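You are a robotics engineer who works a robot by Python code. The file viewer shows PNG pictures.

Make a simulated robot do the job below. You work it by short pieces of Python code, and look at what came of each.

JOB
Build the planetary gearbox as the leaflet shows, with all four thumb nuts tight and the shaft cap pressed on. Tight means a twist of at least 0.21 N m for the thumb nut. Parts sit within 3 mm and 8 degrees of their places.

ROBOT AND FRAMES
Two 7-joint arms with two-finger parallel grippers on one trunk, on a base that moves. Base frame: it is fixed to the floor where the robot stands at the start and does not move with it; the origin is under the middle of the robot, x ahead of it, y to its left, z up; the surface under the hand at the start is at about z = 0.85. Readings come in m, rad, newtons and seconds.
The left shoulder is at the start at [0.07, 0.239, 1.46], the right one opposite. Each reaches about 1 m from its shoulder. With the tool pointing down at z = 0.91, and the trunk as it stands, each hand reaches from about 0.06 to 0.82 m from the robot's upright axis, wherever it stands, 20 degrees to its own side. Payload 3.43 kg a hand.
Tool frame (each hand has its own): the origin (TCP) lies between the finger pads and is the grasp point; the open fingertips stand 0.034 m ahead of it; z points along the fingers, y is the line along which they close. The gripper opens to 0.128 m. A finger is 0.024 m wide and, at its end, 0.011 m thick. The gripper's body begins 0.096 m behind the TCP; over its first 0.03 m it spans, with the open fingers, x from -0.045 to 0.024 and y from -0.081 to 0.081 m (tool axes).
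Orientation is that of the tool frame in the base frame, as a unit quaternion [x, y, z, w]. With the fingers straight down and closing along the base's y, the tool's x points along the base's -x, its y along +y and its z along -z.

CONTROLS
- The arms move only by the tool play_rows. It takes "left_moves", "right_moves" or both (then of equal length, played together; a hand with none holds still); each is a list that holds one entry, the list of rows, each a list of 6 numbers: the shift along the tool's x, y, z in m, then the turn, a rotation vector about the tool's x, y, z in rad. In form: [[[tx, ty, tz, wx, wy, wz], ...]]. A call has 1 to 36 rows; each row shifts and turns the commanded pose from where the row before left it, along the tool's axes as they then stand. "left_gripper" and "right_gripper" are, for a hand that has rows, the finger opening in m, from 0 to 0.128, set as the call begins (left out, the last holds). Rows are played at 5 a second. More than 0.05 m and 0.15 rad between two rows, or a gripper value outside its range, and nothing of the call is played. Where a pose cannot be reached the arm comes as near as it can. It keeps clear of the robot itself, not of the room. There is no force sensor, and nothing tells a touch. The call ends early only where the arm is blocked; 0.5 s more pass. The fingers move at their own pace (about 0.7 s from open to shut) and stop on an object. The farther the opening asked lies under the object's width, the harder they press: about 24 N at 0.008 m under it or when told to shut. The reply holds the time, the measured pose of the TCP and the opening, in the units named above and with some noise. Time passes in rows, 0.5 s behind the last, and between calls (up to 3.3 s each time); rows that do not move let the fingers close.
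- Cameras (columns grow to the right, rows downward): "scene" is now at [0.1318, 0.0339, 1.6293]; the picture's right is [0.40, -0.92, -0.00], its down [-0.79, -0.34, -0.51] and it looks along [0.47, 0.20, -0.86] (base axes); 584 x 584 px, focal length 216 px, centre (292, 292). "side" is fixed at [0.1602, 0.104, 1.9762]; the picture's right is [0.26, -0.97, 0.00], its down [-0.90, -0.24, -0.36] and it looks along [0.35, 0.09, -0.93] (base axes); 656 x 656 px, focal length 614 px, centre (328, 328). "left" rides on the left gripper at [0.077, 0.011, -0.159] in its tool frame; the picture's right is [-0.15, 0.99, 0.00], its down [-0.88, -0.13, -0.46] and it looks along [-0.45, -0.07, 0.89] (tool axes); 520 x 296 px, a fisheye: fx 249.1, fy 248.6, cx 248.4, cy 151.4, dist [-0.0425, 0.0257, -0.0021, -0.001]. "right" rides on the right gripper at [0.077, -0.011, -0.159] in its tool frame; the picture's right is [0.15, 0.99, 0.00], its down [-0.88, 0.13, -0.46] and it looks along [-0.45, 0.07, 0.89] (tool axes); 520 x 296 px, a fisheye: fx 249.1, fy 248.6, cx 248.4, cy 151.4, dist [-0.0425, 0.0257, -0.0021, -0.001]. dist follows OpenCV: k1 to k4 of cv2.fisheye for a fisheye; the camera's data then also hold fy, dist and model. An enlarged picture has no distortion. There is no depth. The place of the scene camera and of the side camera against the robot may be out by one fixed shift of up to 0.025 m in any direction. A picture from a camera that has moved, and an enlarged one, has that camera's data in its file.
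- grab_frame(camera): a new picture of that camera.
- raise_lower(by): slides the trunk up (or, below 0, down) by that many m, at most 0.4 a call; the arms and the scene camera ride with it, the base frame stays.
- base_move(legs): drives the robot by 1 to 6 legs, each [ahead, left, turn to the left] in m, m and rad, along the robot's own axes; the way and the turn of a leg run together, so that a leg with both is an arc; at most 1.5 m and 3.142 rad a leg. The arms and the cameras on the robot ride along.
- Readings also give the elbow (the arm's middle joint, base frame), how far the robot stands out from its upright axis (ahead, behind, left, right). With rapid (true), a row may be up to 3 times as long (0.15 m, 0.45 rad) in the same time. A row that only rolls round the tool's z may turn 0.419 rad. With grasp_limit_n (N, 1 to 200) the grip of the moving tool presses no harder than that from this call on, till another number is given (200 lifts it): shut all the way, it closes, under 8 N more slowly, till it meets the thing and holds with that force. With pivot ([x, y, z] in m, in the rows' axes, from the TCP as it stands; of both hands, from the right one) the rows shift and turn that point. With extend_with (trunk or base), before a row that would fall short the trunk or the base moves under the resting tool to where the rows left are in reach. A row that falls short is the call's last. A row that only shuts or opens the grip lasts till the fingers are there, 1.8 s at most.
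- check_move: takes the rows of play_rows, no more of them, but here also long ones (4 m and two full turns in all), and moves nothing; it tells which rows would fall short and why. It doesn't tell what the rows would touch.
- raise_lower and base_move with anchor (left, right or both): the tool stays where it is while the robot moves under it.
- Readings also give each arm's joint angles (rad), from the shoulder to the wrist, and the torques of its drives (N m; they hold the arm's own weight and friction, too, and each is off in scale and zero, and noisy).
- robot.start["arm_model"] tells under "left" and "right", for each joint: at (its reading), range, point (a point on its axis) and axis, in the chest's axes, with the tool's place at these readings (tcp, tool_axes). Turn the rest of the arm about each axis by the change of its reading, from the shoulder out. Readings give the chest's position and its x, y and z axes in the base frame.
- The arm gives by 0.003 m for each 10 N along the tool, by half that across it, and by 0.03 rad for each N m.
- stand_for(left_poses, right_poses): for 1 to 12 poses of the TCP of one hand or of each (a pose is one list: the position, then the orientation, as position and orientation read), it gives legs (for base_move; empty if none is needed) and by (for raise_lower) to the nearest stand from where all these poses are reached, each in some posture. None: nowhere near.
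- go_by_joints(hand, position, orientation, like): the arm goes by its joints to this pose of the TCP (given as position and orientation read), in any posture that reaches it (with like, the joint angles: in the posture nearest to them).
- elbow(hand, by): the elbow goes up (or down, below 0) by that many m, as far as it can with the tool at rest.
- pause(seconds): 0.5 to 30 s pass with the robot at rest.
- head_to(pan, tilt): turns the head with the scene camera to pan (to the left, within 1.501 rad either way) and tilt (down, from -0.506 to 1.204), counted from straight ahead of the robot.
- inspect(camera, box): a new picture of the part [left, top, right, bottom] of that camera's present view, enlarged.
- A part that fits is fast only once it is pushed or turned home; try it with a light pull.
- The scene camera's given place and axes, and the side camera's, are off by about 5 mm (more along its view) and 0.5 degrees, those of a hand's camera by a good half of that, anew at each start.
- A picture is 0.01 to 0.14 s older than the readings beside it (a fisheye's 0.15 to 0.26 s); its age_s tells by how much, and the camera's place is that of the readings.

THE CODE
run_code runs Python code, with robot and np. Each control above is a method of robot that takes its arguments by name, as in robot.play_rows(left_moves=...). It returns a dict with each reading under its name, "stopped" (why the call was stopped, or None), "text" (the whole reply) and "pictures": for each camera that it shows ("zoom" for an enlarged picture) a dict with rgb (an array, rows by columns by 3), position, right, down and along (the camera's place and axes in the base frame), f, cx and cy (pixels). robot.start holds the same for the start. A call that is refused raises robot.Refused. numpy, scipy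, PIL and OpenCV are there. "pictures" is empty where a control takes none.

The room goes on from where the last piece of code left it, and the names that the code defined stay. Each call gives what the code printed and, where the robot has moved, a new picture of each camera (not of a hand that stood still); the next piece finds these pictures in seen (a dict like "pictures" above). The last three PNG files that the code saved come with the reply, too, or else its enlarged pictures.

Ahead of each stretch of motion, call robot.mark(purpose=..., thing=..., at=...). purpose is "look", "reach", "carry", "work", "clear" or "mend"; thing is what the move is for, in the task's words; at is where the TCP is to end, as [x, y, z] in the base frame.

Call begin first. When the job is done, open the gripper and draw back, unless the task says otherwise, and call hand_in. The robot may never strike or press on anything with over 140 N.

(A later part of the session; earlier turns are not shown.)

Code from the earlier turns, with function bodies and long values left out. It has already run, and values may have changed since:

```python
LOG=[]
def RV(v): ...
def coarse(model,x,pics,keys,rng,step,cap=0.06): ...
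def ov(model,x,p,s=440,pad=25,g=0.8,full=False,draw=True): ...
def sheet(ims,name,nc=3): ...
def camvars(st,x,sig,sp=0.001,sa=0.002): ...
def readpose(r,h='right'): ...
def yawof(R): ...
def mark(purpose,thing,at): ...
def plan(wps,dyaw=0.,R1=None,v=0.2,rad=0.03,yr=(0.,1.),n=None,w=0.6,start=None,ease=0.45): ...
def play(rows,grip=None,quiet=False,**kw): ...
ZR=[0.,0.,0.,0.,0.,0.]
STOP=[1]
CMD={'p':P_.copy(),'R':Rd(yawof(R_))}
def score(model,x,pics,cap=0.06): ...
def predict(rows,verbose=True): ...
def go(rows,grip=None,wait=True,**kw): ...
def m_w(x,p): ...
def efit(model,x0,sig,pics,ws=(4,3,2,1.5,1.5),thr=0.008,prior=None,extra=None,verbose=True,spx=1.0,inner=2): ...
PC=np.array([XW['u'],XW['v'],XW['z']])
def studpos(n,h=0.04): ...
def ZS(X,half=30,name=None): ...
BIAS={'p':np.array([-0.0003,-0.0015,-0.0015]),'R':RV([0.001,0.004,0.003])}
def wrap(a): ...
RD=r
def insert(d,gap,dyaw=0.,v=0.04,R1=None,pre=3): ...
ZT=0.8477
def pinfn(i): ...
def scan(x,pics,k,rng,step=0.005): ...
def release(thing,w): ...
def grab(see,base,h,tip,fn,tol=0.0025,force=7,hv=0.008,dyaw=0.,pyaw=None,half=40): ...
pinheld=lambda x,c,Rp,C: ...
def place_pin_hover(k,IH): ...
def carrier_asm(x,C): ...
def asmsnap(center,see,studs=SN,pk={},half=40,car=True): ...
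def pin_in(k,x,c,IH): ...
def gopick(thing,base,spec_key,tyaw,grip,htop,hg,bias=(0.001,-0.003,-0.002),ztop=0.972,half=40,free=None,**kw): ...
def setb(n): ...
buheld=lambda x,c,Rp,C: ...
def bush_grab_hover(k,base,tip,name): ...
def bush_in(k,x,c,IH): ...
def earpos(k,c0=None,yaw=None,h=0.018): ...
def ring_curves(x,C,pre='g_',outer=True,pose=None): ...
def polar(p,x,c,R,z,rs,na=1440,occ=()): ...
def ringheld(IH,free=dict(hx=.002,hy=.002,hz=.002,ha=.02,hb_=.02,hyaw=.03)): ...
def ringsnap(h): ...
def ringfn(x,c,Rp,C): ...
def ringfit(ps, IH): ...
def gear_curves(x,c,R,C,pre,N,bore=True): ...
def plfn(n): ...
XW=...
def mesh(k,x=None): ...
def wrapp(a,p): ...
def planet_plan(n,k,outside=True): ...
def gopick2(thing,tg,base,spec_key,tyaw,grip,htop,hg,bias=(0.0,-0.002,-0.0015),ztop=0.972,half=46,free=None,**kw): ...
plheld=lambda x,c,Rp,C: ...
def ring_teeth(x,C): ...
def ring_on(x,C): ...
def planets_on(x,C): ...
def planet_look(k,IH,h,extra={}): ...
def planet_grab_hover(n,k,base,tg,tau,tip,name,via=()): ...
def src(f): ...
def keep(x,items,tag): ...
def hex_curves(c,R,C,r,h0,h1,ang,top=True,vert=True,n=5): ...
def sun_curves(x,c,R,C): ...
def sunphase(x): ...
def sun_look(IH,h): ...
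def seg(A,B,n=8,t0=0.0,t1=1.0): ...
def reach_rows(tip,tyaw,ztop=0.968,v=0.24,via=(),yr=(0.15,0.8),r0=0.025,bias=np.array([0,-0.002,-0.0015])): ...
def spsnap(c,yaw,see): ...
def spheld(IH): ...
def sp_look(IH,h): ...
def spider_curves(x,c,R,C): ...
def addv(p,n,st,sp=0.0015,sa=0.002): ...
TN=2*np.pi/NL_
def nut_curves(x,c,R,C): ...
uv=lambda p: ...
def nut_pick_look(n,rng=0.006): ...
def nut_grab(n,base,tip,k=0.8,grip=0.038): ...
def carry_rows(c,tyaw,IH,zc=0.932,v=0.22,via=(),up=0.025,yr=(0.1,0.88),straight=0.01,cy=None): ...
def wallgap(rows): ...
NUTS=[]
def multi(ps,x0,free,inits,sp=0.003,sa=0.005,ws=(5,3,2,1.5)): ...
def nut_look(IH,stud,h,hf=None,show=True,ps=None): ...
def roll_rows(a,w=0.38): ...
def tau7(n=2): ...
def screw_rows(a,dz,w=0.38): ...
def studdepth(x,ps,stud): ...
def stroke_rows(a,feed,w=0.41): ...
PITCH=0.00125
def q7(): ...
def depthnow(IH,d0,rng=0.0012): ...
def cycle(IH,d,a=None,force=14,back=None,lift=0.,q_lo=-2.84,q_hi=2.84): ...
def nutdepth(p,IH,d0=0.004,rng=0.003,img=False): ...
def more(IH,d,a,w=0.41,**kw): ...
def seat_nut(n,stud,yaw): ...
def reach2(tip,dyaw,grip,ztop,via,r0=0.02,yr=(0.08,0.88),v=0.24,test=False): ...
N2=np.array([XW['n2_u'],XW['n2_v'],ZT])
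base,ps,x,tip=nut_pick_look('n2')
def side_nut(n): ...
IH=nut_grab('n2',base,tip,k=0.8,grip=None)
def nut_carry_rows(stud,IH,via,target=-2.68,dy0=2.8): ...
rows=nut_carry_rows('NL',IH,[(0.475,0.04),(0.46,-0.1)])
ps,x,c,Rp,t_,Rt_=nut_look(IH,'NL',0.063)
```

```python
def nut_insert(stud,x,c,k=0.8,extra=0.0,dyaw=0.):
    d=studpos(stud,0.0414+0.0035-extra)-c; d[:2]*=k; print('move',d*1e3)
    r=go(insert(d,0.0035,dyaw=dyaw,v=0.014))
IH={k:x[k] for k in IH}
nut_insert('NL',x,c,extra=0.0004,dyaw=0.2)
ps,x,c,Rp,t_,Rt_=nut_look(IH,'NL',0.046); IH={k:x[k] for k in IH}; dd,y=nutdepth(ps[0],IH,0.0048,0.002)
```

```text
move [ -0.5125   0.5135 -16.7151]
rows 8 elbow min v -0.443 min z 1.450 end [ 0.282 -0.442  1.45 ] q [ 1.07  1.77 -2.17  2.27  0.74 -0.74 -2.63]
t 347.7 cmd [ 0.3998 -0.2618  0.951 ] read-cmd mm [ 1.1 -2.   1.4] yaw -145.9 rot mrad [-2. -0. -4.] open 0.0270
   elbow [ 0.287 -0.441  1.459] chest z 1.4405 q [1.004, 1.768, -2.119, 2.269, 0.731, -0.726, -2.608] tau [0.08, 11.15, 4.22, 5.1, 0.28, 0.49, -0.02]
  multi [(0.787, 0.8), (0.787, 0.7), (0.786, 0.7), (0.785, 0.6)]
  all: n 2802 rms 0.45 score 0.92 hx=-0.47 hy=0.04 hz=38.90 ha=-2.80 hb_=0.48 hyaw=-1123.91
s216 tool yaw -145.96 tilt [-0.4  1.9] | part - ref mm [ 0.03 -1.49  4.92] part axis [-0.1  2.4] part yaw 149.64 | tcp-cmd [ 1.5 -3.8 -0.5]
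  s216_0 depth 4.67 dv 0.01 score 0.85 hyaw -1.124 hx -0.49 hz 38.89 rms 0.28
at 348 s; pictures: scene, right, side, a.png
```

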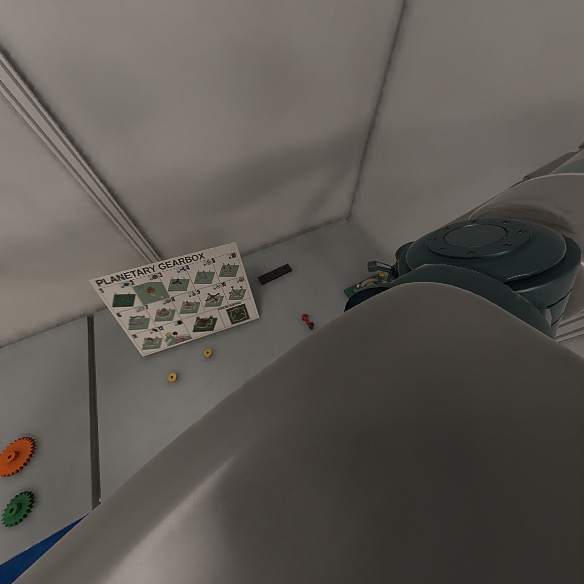

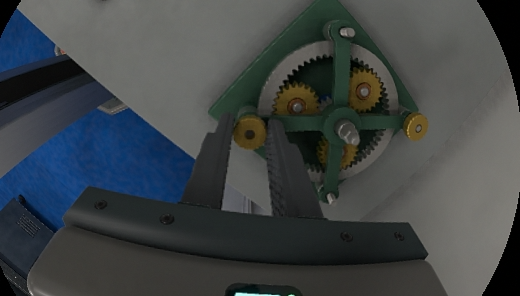

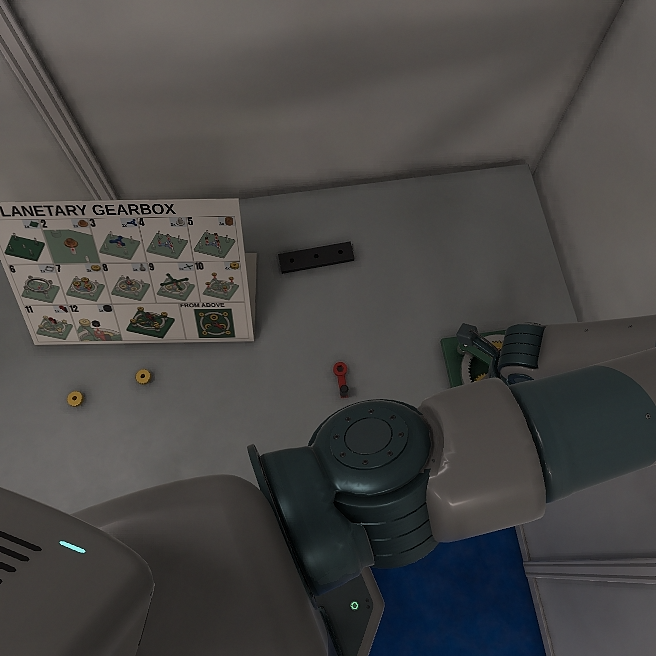

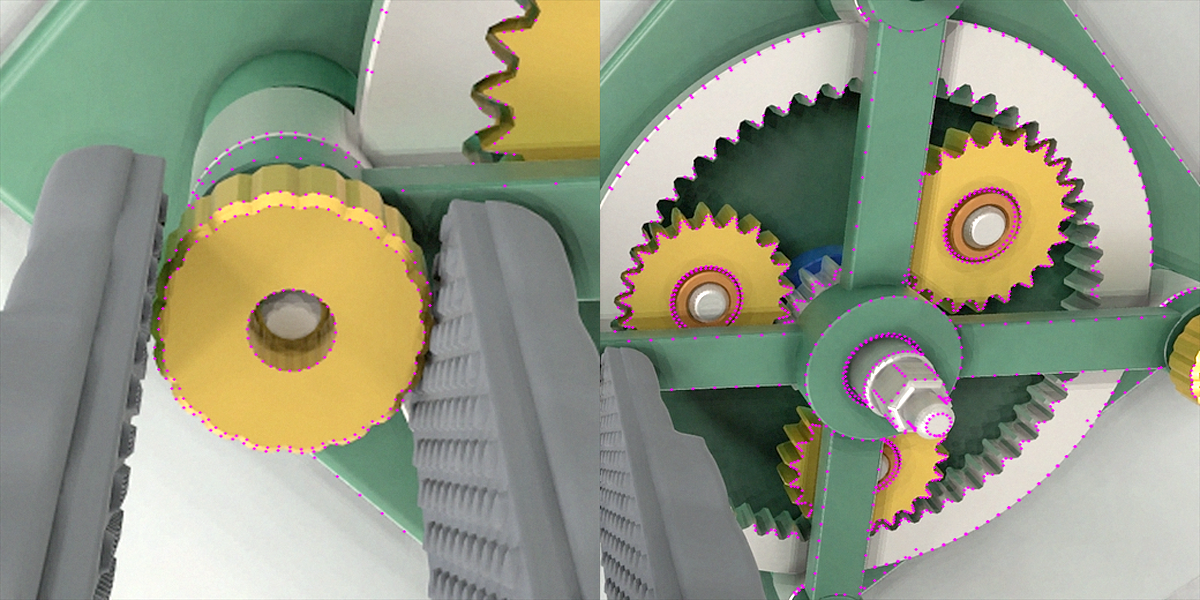

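```python
def first_stroke(IH,d):
    a=2.84-q7(); r=play(stroke_rows(a,0.0),quiet=True); assert r['stopped'] is None,r['stopped']
    exp=d-a/2/np.pi*PITCH; d2,y=depthnow(IH,exp)
    print('t %.1f turned %.0f deg, sank %.2f mm (expected %.2f), q7 %.2f tau7 %.2f'%(RD['time_s'],np.degrees(a),(d-d2)*1e3,(d-exp)*1e3,q7(),RD['right_joint torques'][6]))
    assert abs(d2-exp)<0.00035
    return {k:y[k] for k in IH},d2
def run_down(IH,d,n=3):
    for i in range(n):
        lift=float(np.clip(0.0386-IH['hz'],0,0.0015))+(0.0006 if i==0 else 0); IH['hz']+=lift*(i>0); d0=d
        IH,d=cycle(IH,d,lift=lift); assert 0.0008<d0-d<0.0014
    return IH,d
mark('work','thumb nut 2',CMD['p']+[0,0,-0.004])
IH,dd=first_stroke(IH,dd)
IH,dd=run_down(IH,dd)
print('to the seat: %.0f deg'%((dd+0.00025)/PITCH*360))
```

```text
s218_0d depth 3.63 dv 0.02 score 1.00 hyaw -1.123 hx -0.37 hz 38.57 rms 0.30
t 351.4 turned 312 deg, sank 1.03 mm (expected 1.08), q7 2.54 tau7 -0.05
  s221_0d depth 2.63 dv 0.03 score 1.00 hyaw -1.272 hx -0.72 hz 39.50 rms 0.29
t 360.3 turned 301 deg, sank 1.00 mm (expected 1.05), q7 2.60 tau7 -0.08 open 0.0274
  s224_0d depth 1.59 dv -0.00 score 1.00 hyaw -1.395 hx -0.37 hz 38.77 rms 0.29
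t 368.8 turned 309 deg, sank 1.05 mm (expected 1.07), q7 2.61 tau7 -0.07 open 0.0268
  s227_0d depth 0.48 dv -0.00 score 1.00 hyaw -1.260 hx -1.31 hz 39.38 rms 0.27
t 377.9 turned 312 deg, sank 1.11 mm (expected 1.08), q7 2.62 tau7 -0.04 open 0.0268
to the seat: 209 deg
at 378 s; pictures: scene, right, side, 1084_zoom.png, 1088_zoom.png, 1092_zoom.png
```

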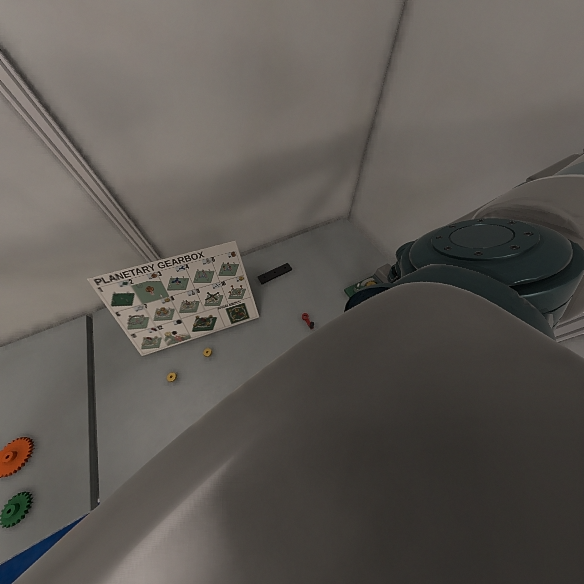

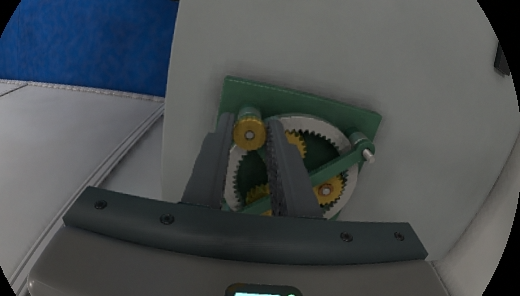

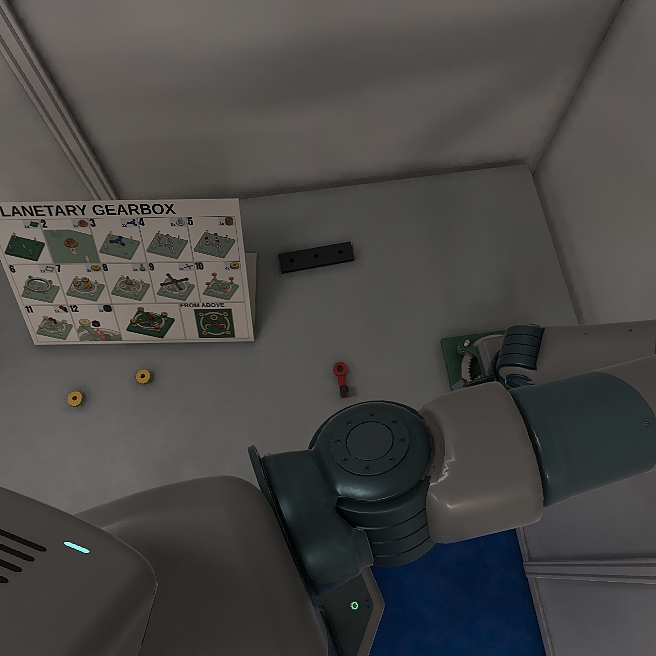

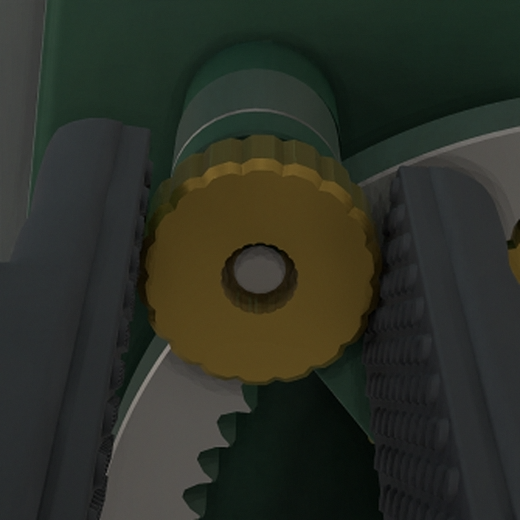

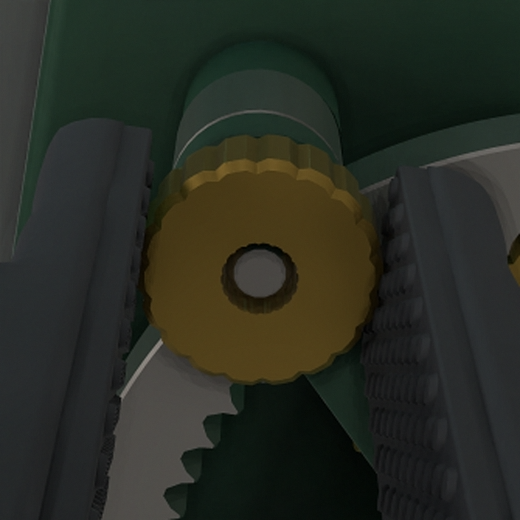

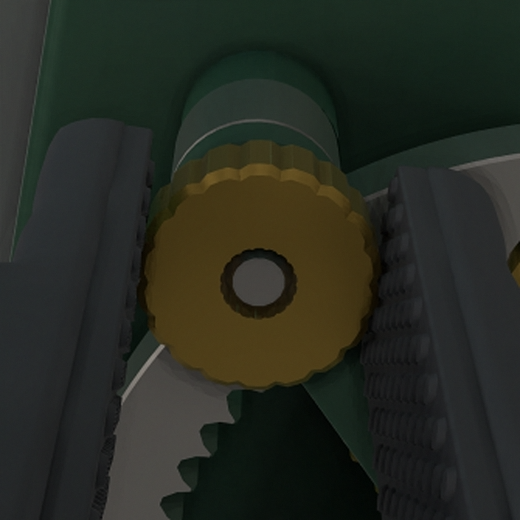

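```python
def final_stroke(IH,d,over=np.radians(36)):
    a=(d+0.00025)/PITCH*2*np.pi; slow=[0.145,0.13,0.11,0.1,0.1,0.09,0.07,0.05,0.04,0.03,0.03]; fast=a+over-sum(slow)
    lift=float(np.clip(0.0386-IH['hz'],0,0.0015)); b=a+over
    b=min(b,q7()+2.84)
    r=play([ZR]+stroke_rows(-b,-lift),grip=0.037,quiet=True,grasp_limit_n=200); assert r['stopped'] is None
    n=int(np.ceil((fast-0.145)/0.41)); rows=[ZR,ZR,[0,0,(d+0.00025)*0.7,0,0,0.145]]+[[0,0,0,0,0,(fast-0.145)/n]]*n+[[0,0,0,0,0,s] for s in slow]
    r=play(rows,grip=0.0,quiet=True); assert r['stopped'] is None
    return twist(IH,-0.00025)
def twist(IH,d):
    p_,R_=readpose(RD); lag=wrap(yawof(R_)-yawof(CMD['R']))
    d2,y=depthnow(dict(IH),d,0.0008)
    print('t %.1f depth %.2f  tau7 %.2f (unloaded -0.08)  lag %.1f mrad  rel %.2f deg  q7 %.2f open %.4f'%(RD['time_s'],d2*1e3,RD['right_joint torques'][6],lag*1e3,np.degrees(y['hyaw']),q7(),RD['right_opening']))
    return {k:y[k] for k in IH},d2
IH,dd=final_stroke(IH,dd)
```

```text
s230_0d depth -0.24 dv -0.01 score 1.00 hyaw -1.325 hx -1.59 hz 39.52 rms 0.28
t 386.4 depth -0.24  tau7 0.18 (unloaded -0.08)  lag 7.0 mrad  rel -75.91 deg  q7 2.61 open 0.0266
at 386 s; pictures: scene, side, 1097_zoom.png
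```

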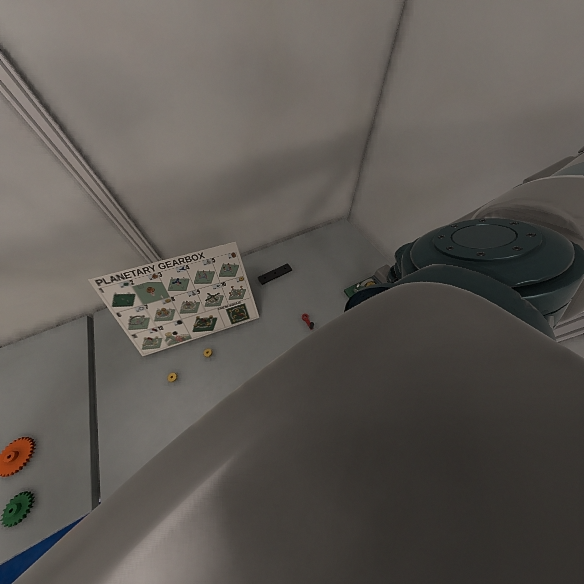

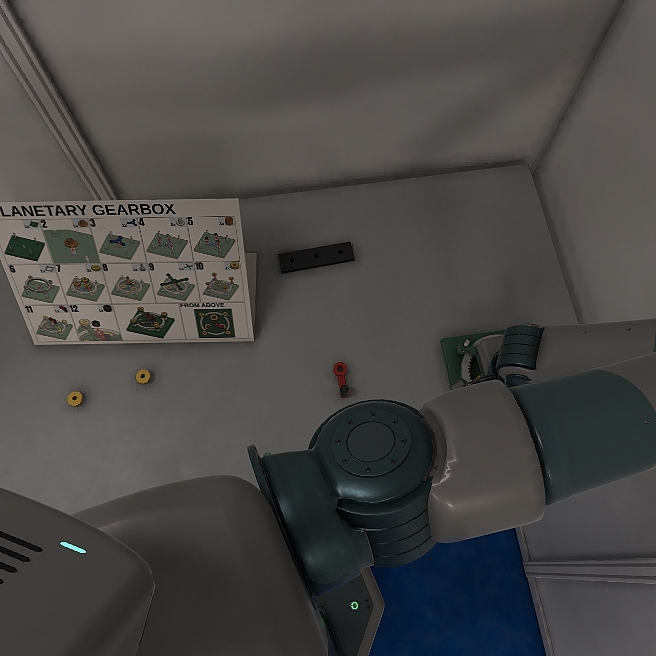

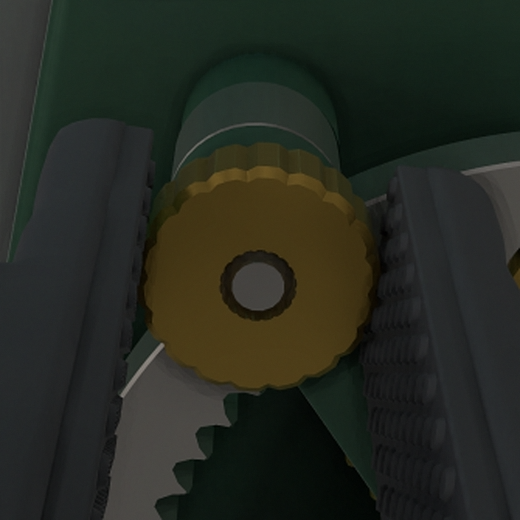

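```python
def confirm(IH):
    h0=IH['hyaw']; r=play([[0,0,0,0,0,a] for a in (0.035,0.035,0.03,0.025)],quiet=True); IH,d=twist(IH,-0.00025)
    print('hand turned 7.2 deg, slip %.1f deg'%np.degrees(wrapp(IH['hyaw']-h0-0.06,TN)+0.06)); return IH
IH=confirm(IH)
```

```text
s232_0d depth -0.23 dv -0.00 score 1.00 hyaw -1.211 hx -2.14 hz 39.63 rms 0.28
t 387.6 depth -0.23  tau7 0.14 (unloaded -0.08)  lag 6.6 mrad  rel -69.38 deg  q7 2.73 open 0.0269
hand turned 7.2 deg, slip 6.5 deg
at 388 s; pictures: scene, right, side, 1101_zoom.png
```

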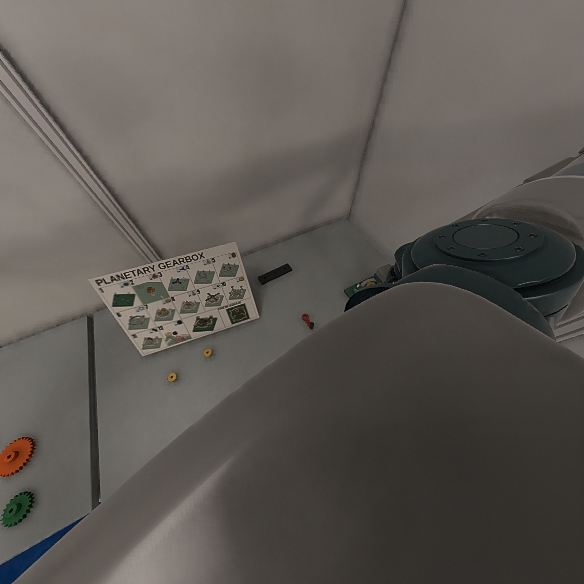

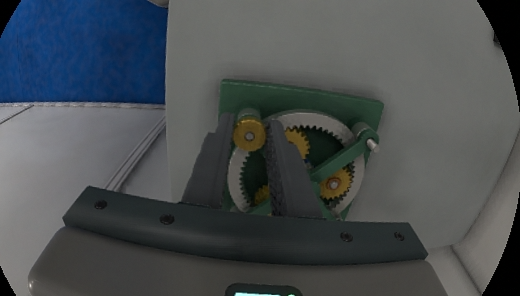

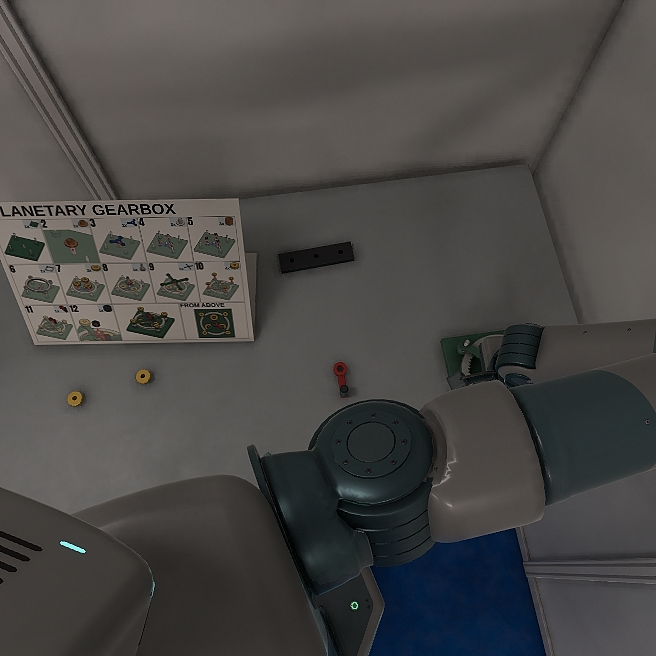

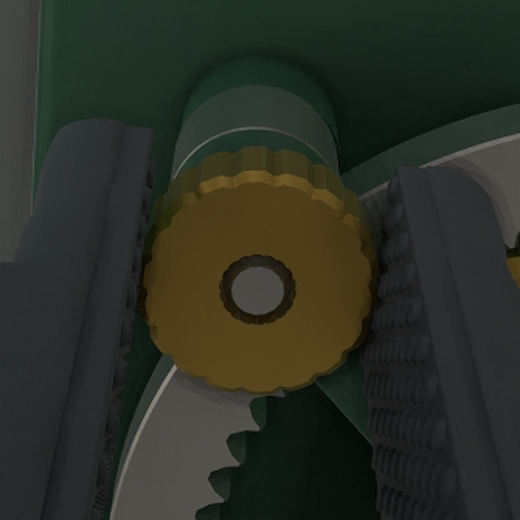

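```python
T7=np.array([(l['time_s'],l['right_joint torques'][6],l['left_joint torques'][6]) for l in LOG if 'right_joint torques' in l])
m=T7[:,0]<276; print('unloaded',m.sum(),T7[m,1].mean().round(3),T7[m,1].std().round(3),'left std',T7[:,2].std().round(3))
print([(round(t,1),a) for t,a,b in T7[T7[:,0]>276]])
STOP[0]+=1
ps,x,c,Rp,t_,Rt_=nut_look(IH,'NL',0.042)
```

```text
unloaded 169 -0.087 0.037 left std 0.031
[(np.float64(278.9), np.float64(-0.04)), (np.float64(279.4), np.float64(-0.12)), (np.float64(281.6), np.float64(0.0)), (np.float64(282.1), np.float64(-0.06)), (np.float64(286.5), np.float64(-0.05)), (np.float64(291.4), np.float64(-0.05)), (np.float64(295.7), np.float64(-0.11)), (np.float64(300.4), np.float64(-0.06)), (np.float64(300.9), np.float64(-0.13)), (np.float64(305.2), np.float64(-0.13)), (np.float64(309.8), np.float64(-0.02)), (np.float64(314.1), np.float64(-0.12)), (np.float64(317.8), np.float64(-0.06)), (np.float64(318.3), np.float64(-0.01)), (np.float64(320.8), np.float64(-0.04)), (np.float64(322.7), np.float64(0.09)), (np.float64(323.2), np.float64(0.03)), (np.float64(323.6), np.float64(0.07)), (np.float64(324.2), np.float64(0.11)), (np.float64(324.8), np.float64(0.1)), (np.float64(325.2), np.float64(0.19)), (np.float64(325.7), np.float64(0.21)), (np.float64(326.6), np.float64(0.19)), (np.float64(327.1), np.float64(0.21)), (np.float64(327.7), np.float64(0.16)), (np.float64(328.2), np.float64(0.1)), (np.float64(328.9), np.float64(-0.1)), (np.float64(335.1), np.float64(-0.14)), (np.float64(335.6), np.float64(-0.11)), (np.float64(336.7), np.float64(-0.14)), (np.float64(337.2), np.float64(-0.07)), (np.float64(338.6), np.float64(-0.08)), (np.float64(344.6), np.float64(-0.05)), (np.float64(345.1), np.float64(-0.08)), (np.float64(347.2), np.float64(-0.11)),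 (np.float64(347.7), np.float64(-0.02)), (np.float64(351.4), np.float64(-0.05)), (np.float64(355.8), np.float64(-0.13)), (np.float64(360.3), np.float64(-0.08)), (np.float64(364.3), np.float64(-0.12)), (np.float64(368.8), np.float64(-0.07)), (np.float64(372.8), np.float64(-0.11)), (np.float64(377.9), np.float64(-0.04)), (np.float64(381.3), np.float64(-0.14)), (np.float64(386.4), np.float64(0.18)), (np.float64(387.6), np.float64(0.14))]
  multi [(0.781, -0.5), (0.776, -1.0), (0.775, -0.9), (0.77, -1.0)]
  all: n 1926 rms 0.44 score 0.91 hx=-2.07 hy=0.03 hz=39.54 ha=-3.83 hb_=3.40 hyaw=-1211.20
s233 tool yaw -92.72 tilt [-1.7  1.4] | part - ref mm [ 0.28 -0.31 -0.07] part axis [-2.6 -1.5] part yaw -162.12 | tcp-cmd [ 1.5 -0.8 -1.8]
at 388 s; pictures: a.png
```

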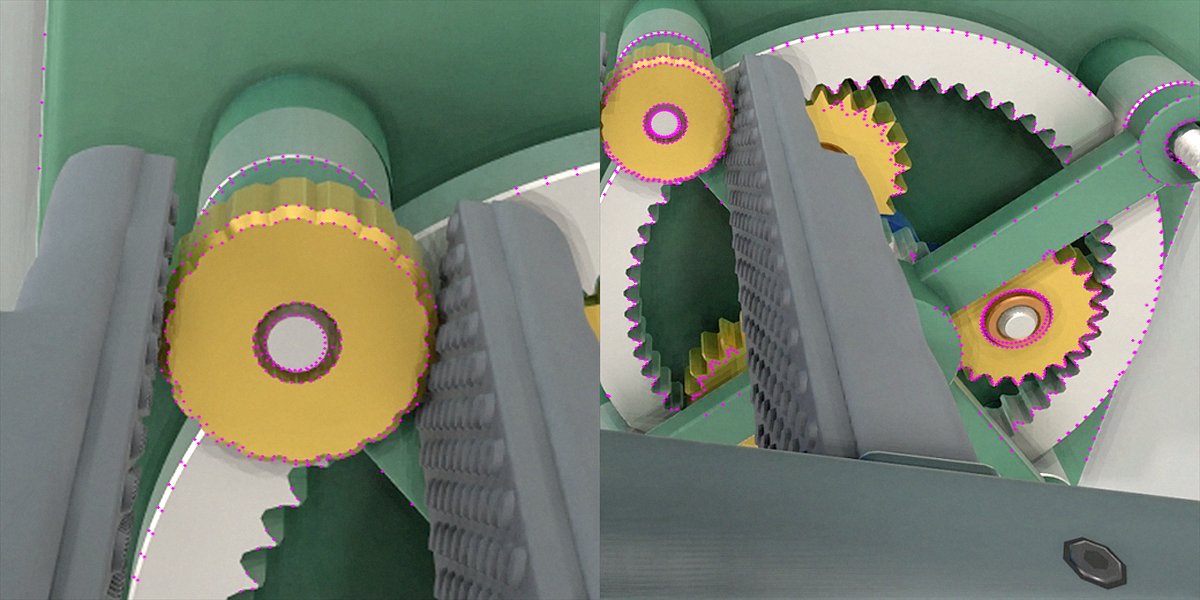

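```python
seat_nut('n2','NL',np.arctan2(Rp[1,0],Rp[0,0]))
N3=np.array([XW['n3_u'],XW['n3_v'],ZT])
BIAS['p']=np.array([0.001,-0.0022,-0.0018]); BIAS['R']=RV([0.001,0.002,0.0])
rows=reach2(N3+[0,0,0.027],np.radians(135),None,0.976,[(0.48,-0.03)],r0=0.012,test=True)
assert 'every row' in robot.check_move(right_moves=[rows])['text']
r=release('thumb nut 2',0.040)
mark('reach','thumb nut 3',N3+[0,0,0.039])
r=go(rows)
base,ps,x,tip=nut_pick_look('n3')
```

```text
rows 24 elbow min v -0.443 min z 1.317 end [0.639 0.055 1.317] q [ 1.32  0.15 -2.09  1.71  1.2  -1.07  1.26]
every row is in reach 0.2485786304398933
rows 24 elbow min v -0.443 min z 1.318 end [0.639 0.055 1.318] q [ 1.32  0.15 -2.1   1.71  1.2  -1.07  1.27]
t 394.9 cmd [0.5536 0.3359 0.9105] read-cmd mm [ 3.  -3.   1.4] yaw 41.1 rot mrad [ 0. -2. -2.] open 0.0402
   elbow [0.641 0.05  1.32 ] chest z 1.4395 q [1.325, 0.166, -2.096, 1.735, 1.189, -1.075, 1.279] tau [23.74, 0.33, 9.13, 2.86, -0.02, -0.1, -0.1]
fit n 170 rms 0.28 score 0.96 cam [0.8, -1.5, 1.7, 0.6, -1.5, -0.2] n3_yaw=80.31
tip - part [ 1.0561 -1.3152 28.7787] tilt [1.5766 0.5303]
at 395 s; pictures: scene, right, side, a.png
```

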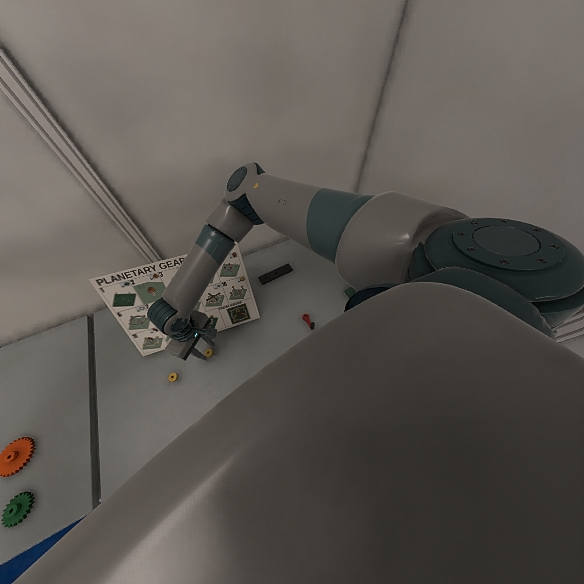

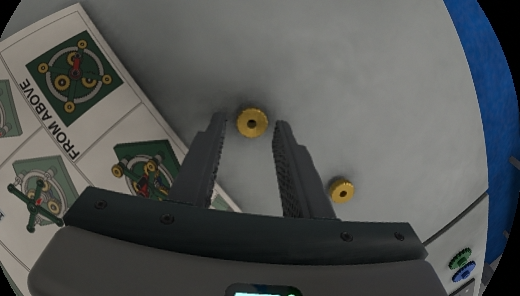

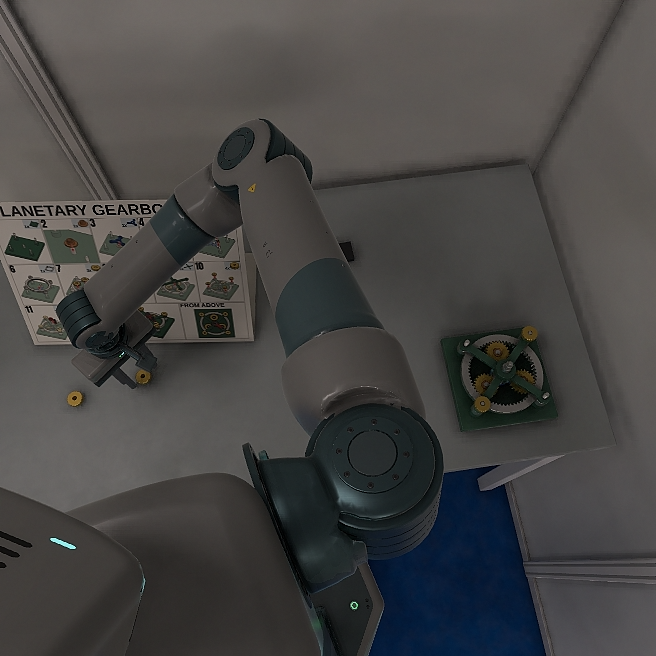

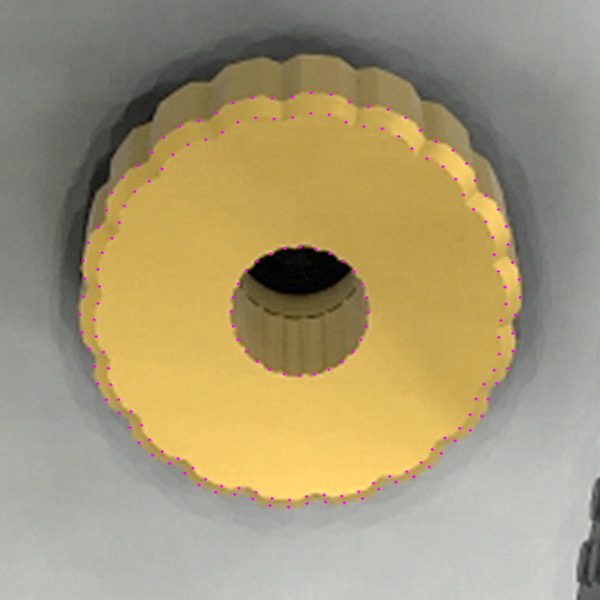

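```python
sheet([side_nut('n1'),side_nut('n2')],'c.png')
IH=nut_grab('n3',base,tip-np.array([0,0,0.0005]),k=0.7,grip=None)
def nut_carry_rows(stud,IH,via,target=-2.8,dy0=2.8,zc=0.928):
    dy=dy0
    def mk(dy): return carry_rows(studpos(stud,0.057+0.006),yawof(CMD['R'])+dy,IH,zc=zc,via=via,yr=(0.06,0.93),up=0.02)
    for it in range(3):
        q,E=predict(mk(dy),False); dy+=q[6]-target if q[6]>-2.9 else -0.3
    rows=mk(dy); predict(rows); print('dyaw',np.degrees(dy),robot.check_move(right_moves=[rows[:36]])['text'][:300],'wall',wallgap(rows)); return rows
BIAS['p']=np.array([0.001,-0.0022,-0.002]); BIAS['R']=RV([0.001,0.0,0.0])
rows=nut_carry_rows('NR',IH,[(0.495,0.0)],zc=0.955,target=-2.75)
```

```text
n1 side view: angle minus recorded -0.16 deg score 0.89 [-0.3, 0.3, 1.3]
n2 side view: angle minus recorded -0.16 deg score 0.94 [-0.2, 0.3, 1.3]
rows 3 elbow min v 0.055 min z 1.304 end [0.636 0.058 1.304] q [ 1.29  0.15 -2.11  1.69  1.17 -1.05  1.27]
t 396.6 cmd [0.5529 0.3368 0.887 ] read-cmd mm [ 0.3 -2.3 -1.9] yaw 41.1 rot mrad [ 0. -2. -2.] open 0.0402
   elbow [0.635 0.053 1.302] chest z 1.4395 q [1.281, 0.152, -2.107, 1.684, 1.161, -1.056, 1.269] tau [23.61, -0.06, 8.95, 3.12, -0.01, -0.04, -0.09]
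fit n 167 rms 0.30 score 0.97 cam [-1.6, 0.6, -1.5, 0.3, -0.7, 0.1] n3_yaw=81.12
tip - part [-1.2286  0.2762  3.8758] tilt [1.2751 1.328 ]
t 397.7 cmd [0.5529 0.3368 0.887 ] read-cmd mm [ 0.7 -3.1  0.7] yaw 41.1 rot mrad [-0.  2. -4.] open 0.0277
   elbow [0.634 0.056 1.302] chest z 1.4395 q [1.281, 0.152, -2.107, 1.682, 1.168, -1.058, 1.264] tau [23.46, -0.15, 8.94, 2.41, 0.08, -0.16, -0.16]
n 159 rms 0.28 hx=0.09(0.14) hy=-0.04(0.05) hz=37.88(0.22) ha=0.84(3.56) hb_=0.27(3.92) hyaw=-638.00(2.85)
score 0.98
rows 22 elbow min v -0.438 min z 1.309 end [ 0.156 -0.432  1.438] q [ 1.47  2.07 -2.28  2.02  1.21 -0.84 -2.75]
dyaw 135.80987051590705 every row is in reach wall 0.11054715503284612
at 398 s; pictures: scene, right, side, c.png, a.png, b.png
```

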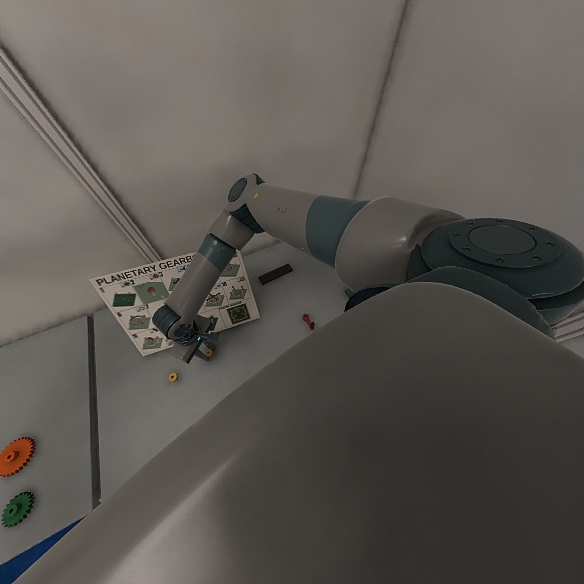

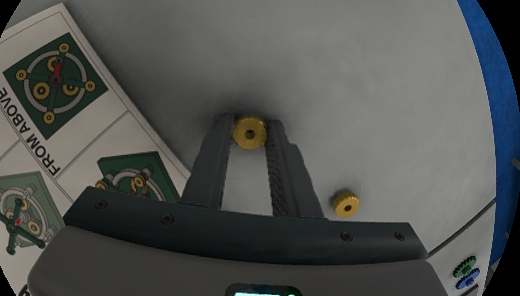

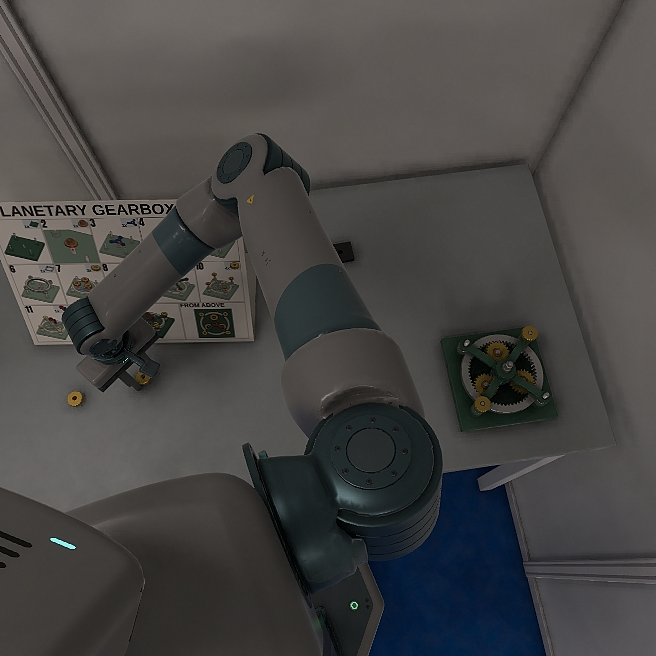

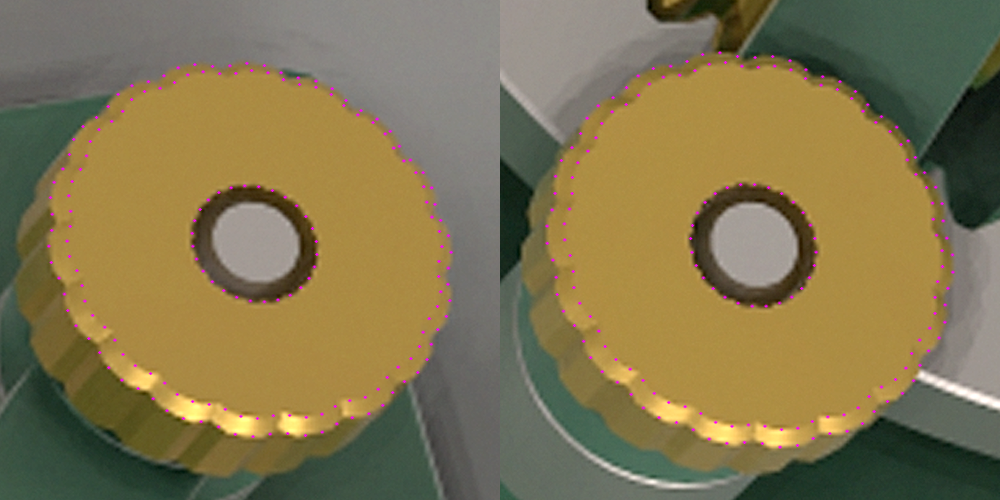

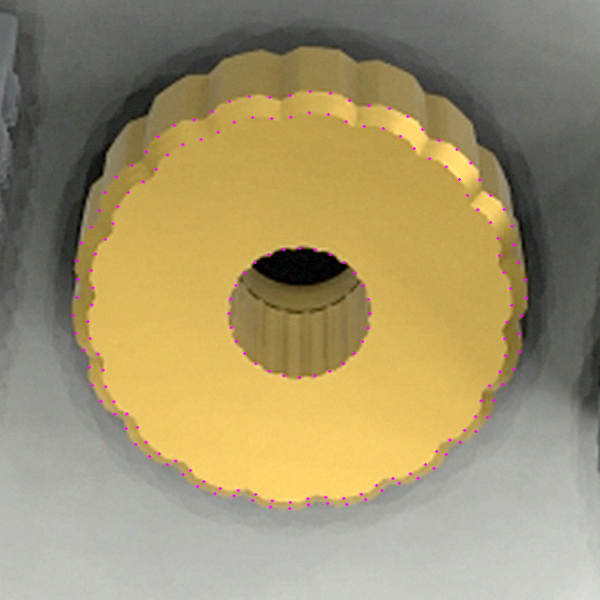

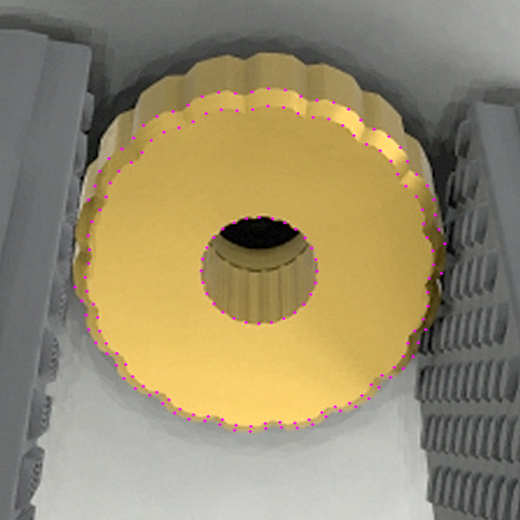

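```python
mark('carry','thumb nut 3',studpos('NR',0.0464)+[0,0,IH['hz']])
r=go(rows,grasp_limit_n=14)
ps,x,c,Rp,t_,Rt_=nut_look(IH,'NR',0.063)
```

```text
rows 22 elbow min v -0.438 min z 1.309 end [ 0.156 -0.432  1.438] q [ 1.47  2.07 -2.28  2.02  1.21 -0.84 -2.75]
t 404.0 cmd [ 0.4002 -0.3783  0.9681] read-cmd mm [ 0.9 -3.2 -0. ] yaw 176.9 rot mrad [ 3. -7. -4.] open 0.0273
   elbow [ 0.222 -0.439  1.489] chest z 1.4398 q [1.075, 1.944, -2.105, 2.025, 1.196, -0.6, -2.599] tau [-2.59, 13.33, 6.1, 1.34, -0.02, -0.01, -0.09]
  multi [(0.779, 0.0), (0.778, 0.1), (0.777, 0.2), (0.776, 0.2)]
  all: n 3410 rms 0.50 score 0.93 hx=-0.13 hy=-0.00 hz=38.11 ha=-1.83 hb_=-2.60 hyaw=-638.09
s241 tool yaw 176.82 tilt [7.9 0.7] | part - ref mm [ 0.7  -1.36 21.42] part axis [ 3.4 -6.2] part yaw 140.26 | tcp-cmd [ 1.9 -3.8 -2. ]
at 404 s; pictures: scene, right, side, a.png
```

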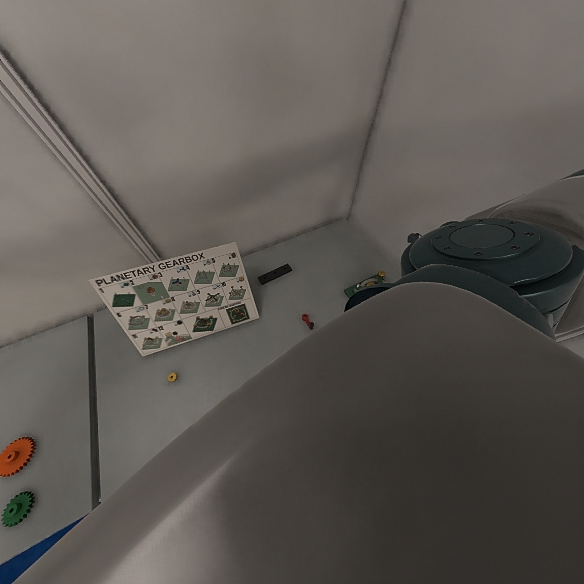

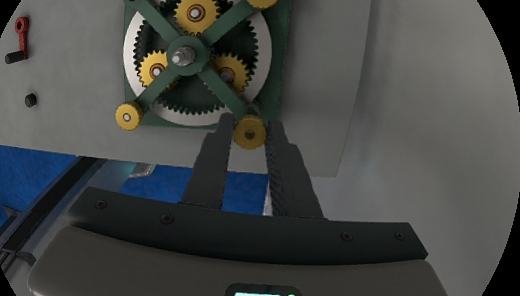

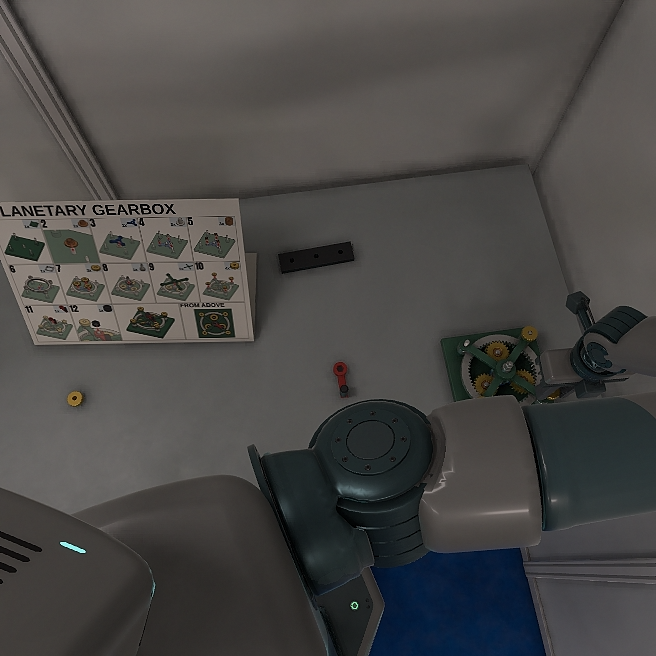

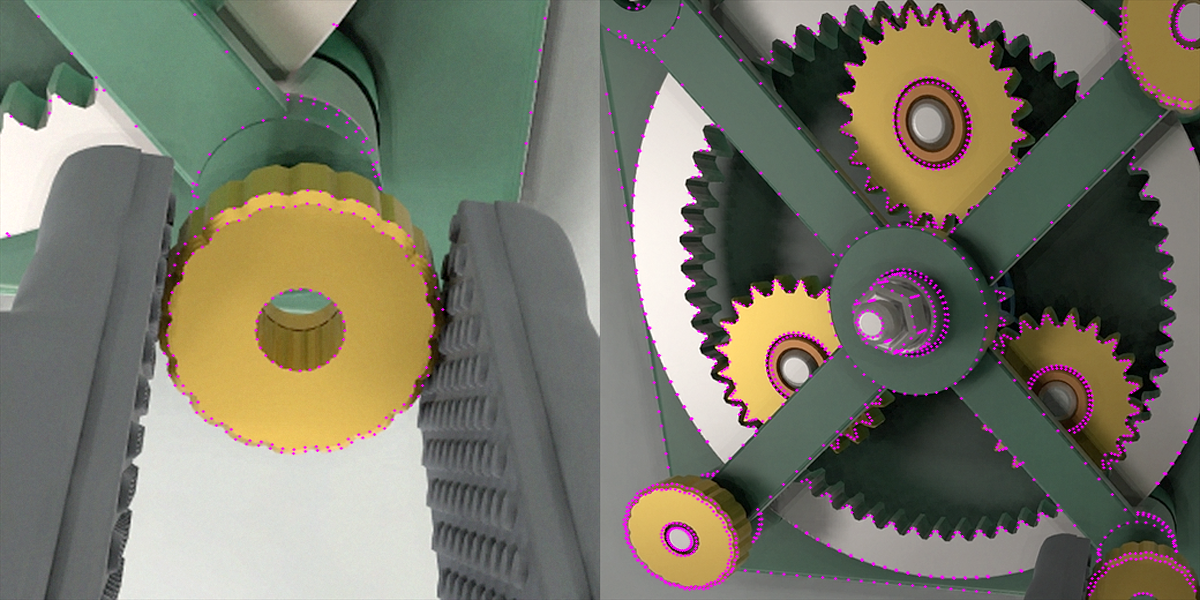

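```python
IH={k:x[k] for k in IH}
def unbias(c,Rt): a=yawof(Rt); return c-0.0005*np.array([np.cos(a),np.sin(a),0])
nut_insert('NR',x,unbias(c,Rt_),k=0.75,extra=0.0002,dyaw=0.15)
ps,x,c,Rp,t_,Rt_=nut_look(IH,'NR',0.046); IH={k:x[k] for k in IH}; dd,y=nutdepth(ps[0],IH,0.0048,0.002)
```

```text
move [ -0.8963   1.0422 -18.122 ]
rows 9 elbow min v -0.443 min z 1.478 end [ 0.236 -0.443  1.478] q [ 1.06  1.9  -2.14  2.    1.15 -0.55 -2.69]
t 406.7 cmd [ 0.3993 -0.3772  0.95  ] read-cmd mm [ 1.  -3.   0.3] yaw -174.5 rot mrad [ 2. -2. -1.] open 0.0273
   elbow [ 0.245 -0.439  1.487] chest z 1.4393 q [0.984, 1.887, -2.093, 1.998, 1.15, -0.522, -2.676] tau [-2.33, 13.18, 3.55, 2.35, 0.29, -0.1, -0.05]
  multi [(0.773, 1.5), (0.769, 1.5), (0.765, 1.5), (0.761, 1.4)]
  all: n 2830 rms 0.48 score 0.92 hx=0.05 hy=0.00 hz=38.40 ha=-3.24 hb_=0.12 hyaw=-639.74
s243 tool yaw -174.44 tilt [7.  0.9] | part - ref mm [ 0.23 -0.3   4.41] part axis [ 0.5 -3.8] part yaw 148.90 | tcp-cmd [ 2.2 -3.7 -0.5]
  s243_0 depth 4.63 dv 0.01 score 0.91 hyaw -0.639 hx 0.01 hz 38.45 rms 0.28
at 407 s; pictures: scene, right, side, a.png
```

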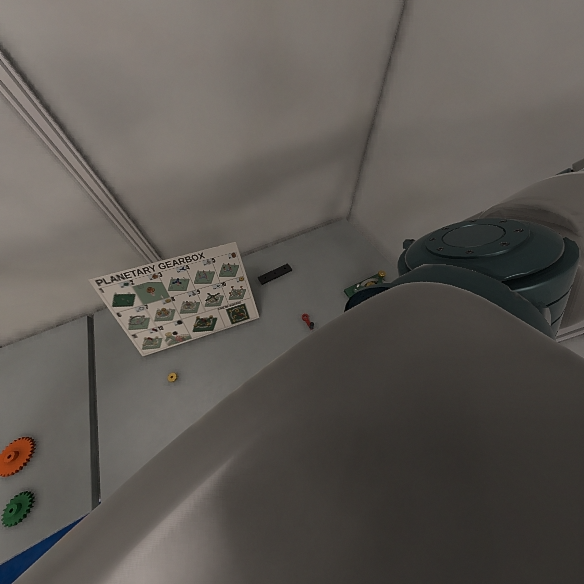

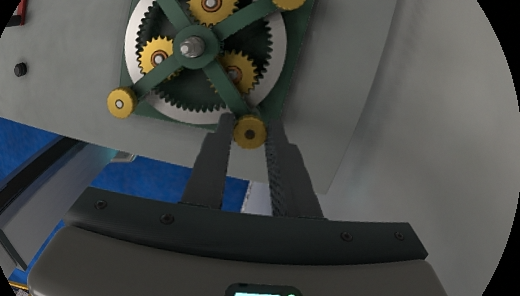

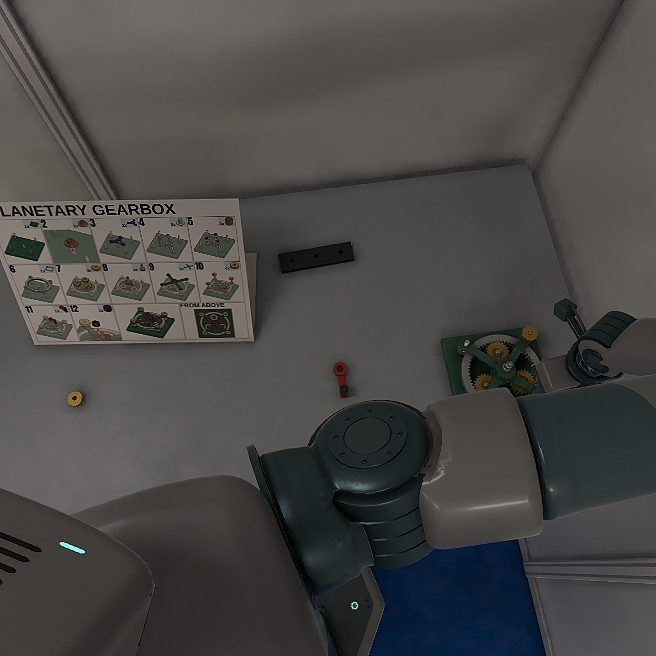

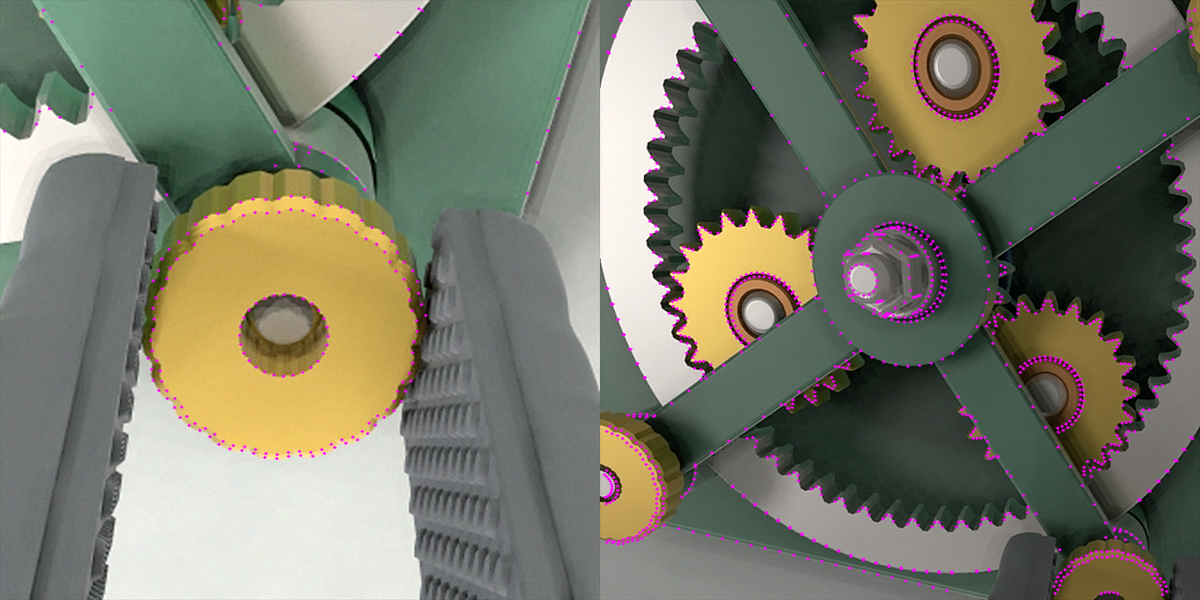

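```python
mark('work','thumb nut 3',CMD['p']+[0,0,-0.004])
IH,dd=first_stroke(IH,dd)
IH,dd=run_down(IH,dd)
print('to the seat: %.0f deg'%((dd+0.00025)/PITCH*360))
IH,dd=final_stroke(IH,dd)
```

```text
s245_0d depth 3.59 dv 0.01 score 1.00 hyaw -0.633 hx 0.06 hz 38.03 rms 0.29
t 410.6 turned 316 deg, sank 1.04 mm (expected 1.10), q7 2.38 tau7 -0.10
  s248_0d depth 2.60 dv 0.02 score 1.00 hyaw -0.617 hx 0.33 hz 39.44 rms 0.30
t 419.3 turned 299 deg, sank 0.99 mm (expected 1.04), q7 2.38 tau7 -0.06 open 0.0269
  s251_0d depth 1.61 dv -0.00 score 1.00 hyaw -0.584 hx -0.16 hz 38.74 rms 0.30
t 427.9 turned 299 deg, sank 0.99 mm (expected 1.04), q7 2.38 tau7 -0.11 open 0.0267
  s254_0d depth 0.56 dv 0.01 score 1.00 hyaw -0.542 hx -0.05 hz 39.43 rms 0.30
t 436.6 turned 298 deg, sank 1.05 mm (expected 1.04), q7 2.37 tau7 -0.03 open 0.0272
to the seat: 233 deg
  s257_0d depth -0.28 dv 0.01 score 1.00 hyaw -0.659 hx -1.55 hz 39.54 rms 0.29
t 445.7 depth -0.28  tau7 0.04 (unloaded -0.08)  lag 4.2 mrad  rel -37.78 deg  q7 2.37 open 0.0270
at 446 s; pictures: scene, right, side, 1163_zoom.png, 1167_zoom.png, 1171_zoom.png
```

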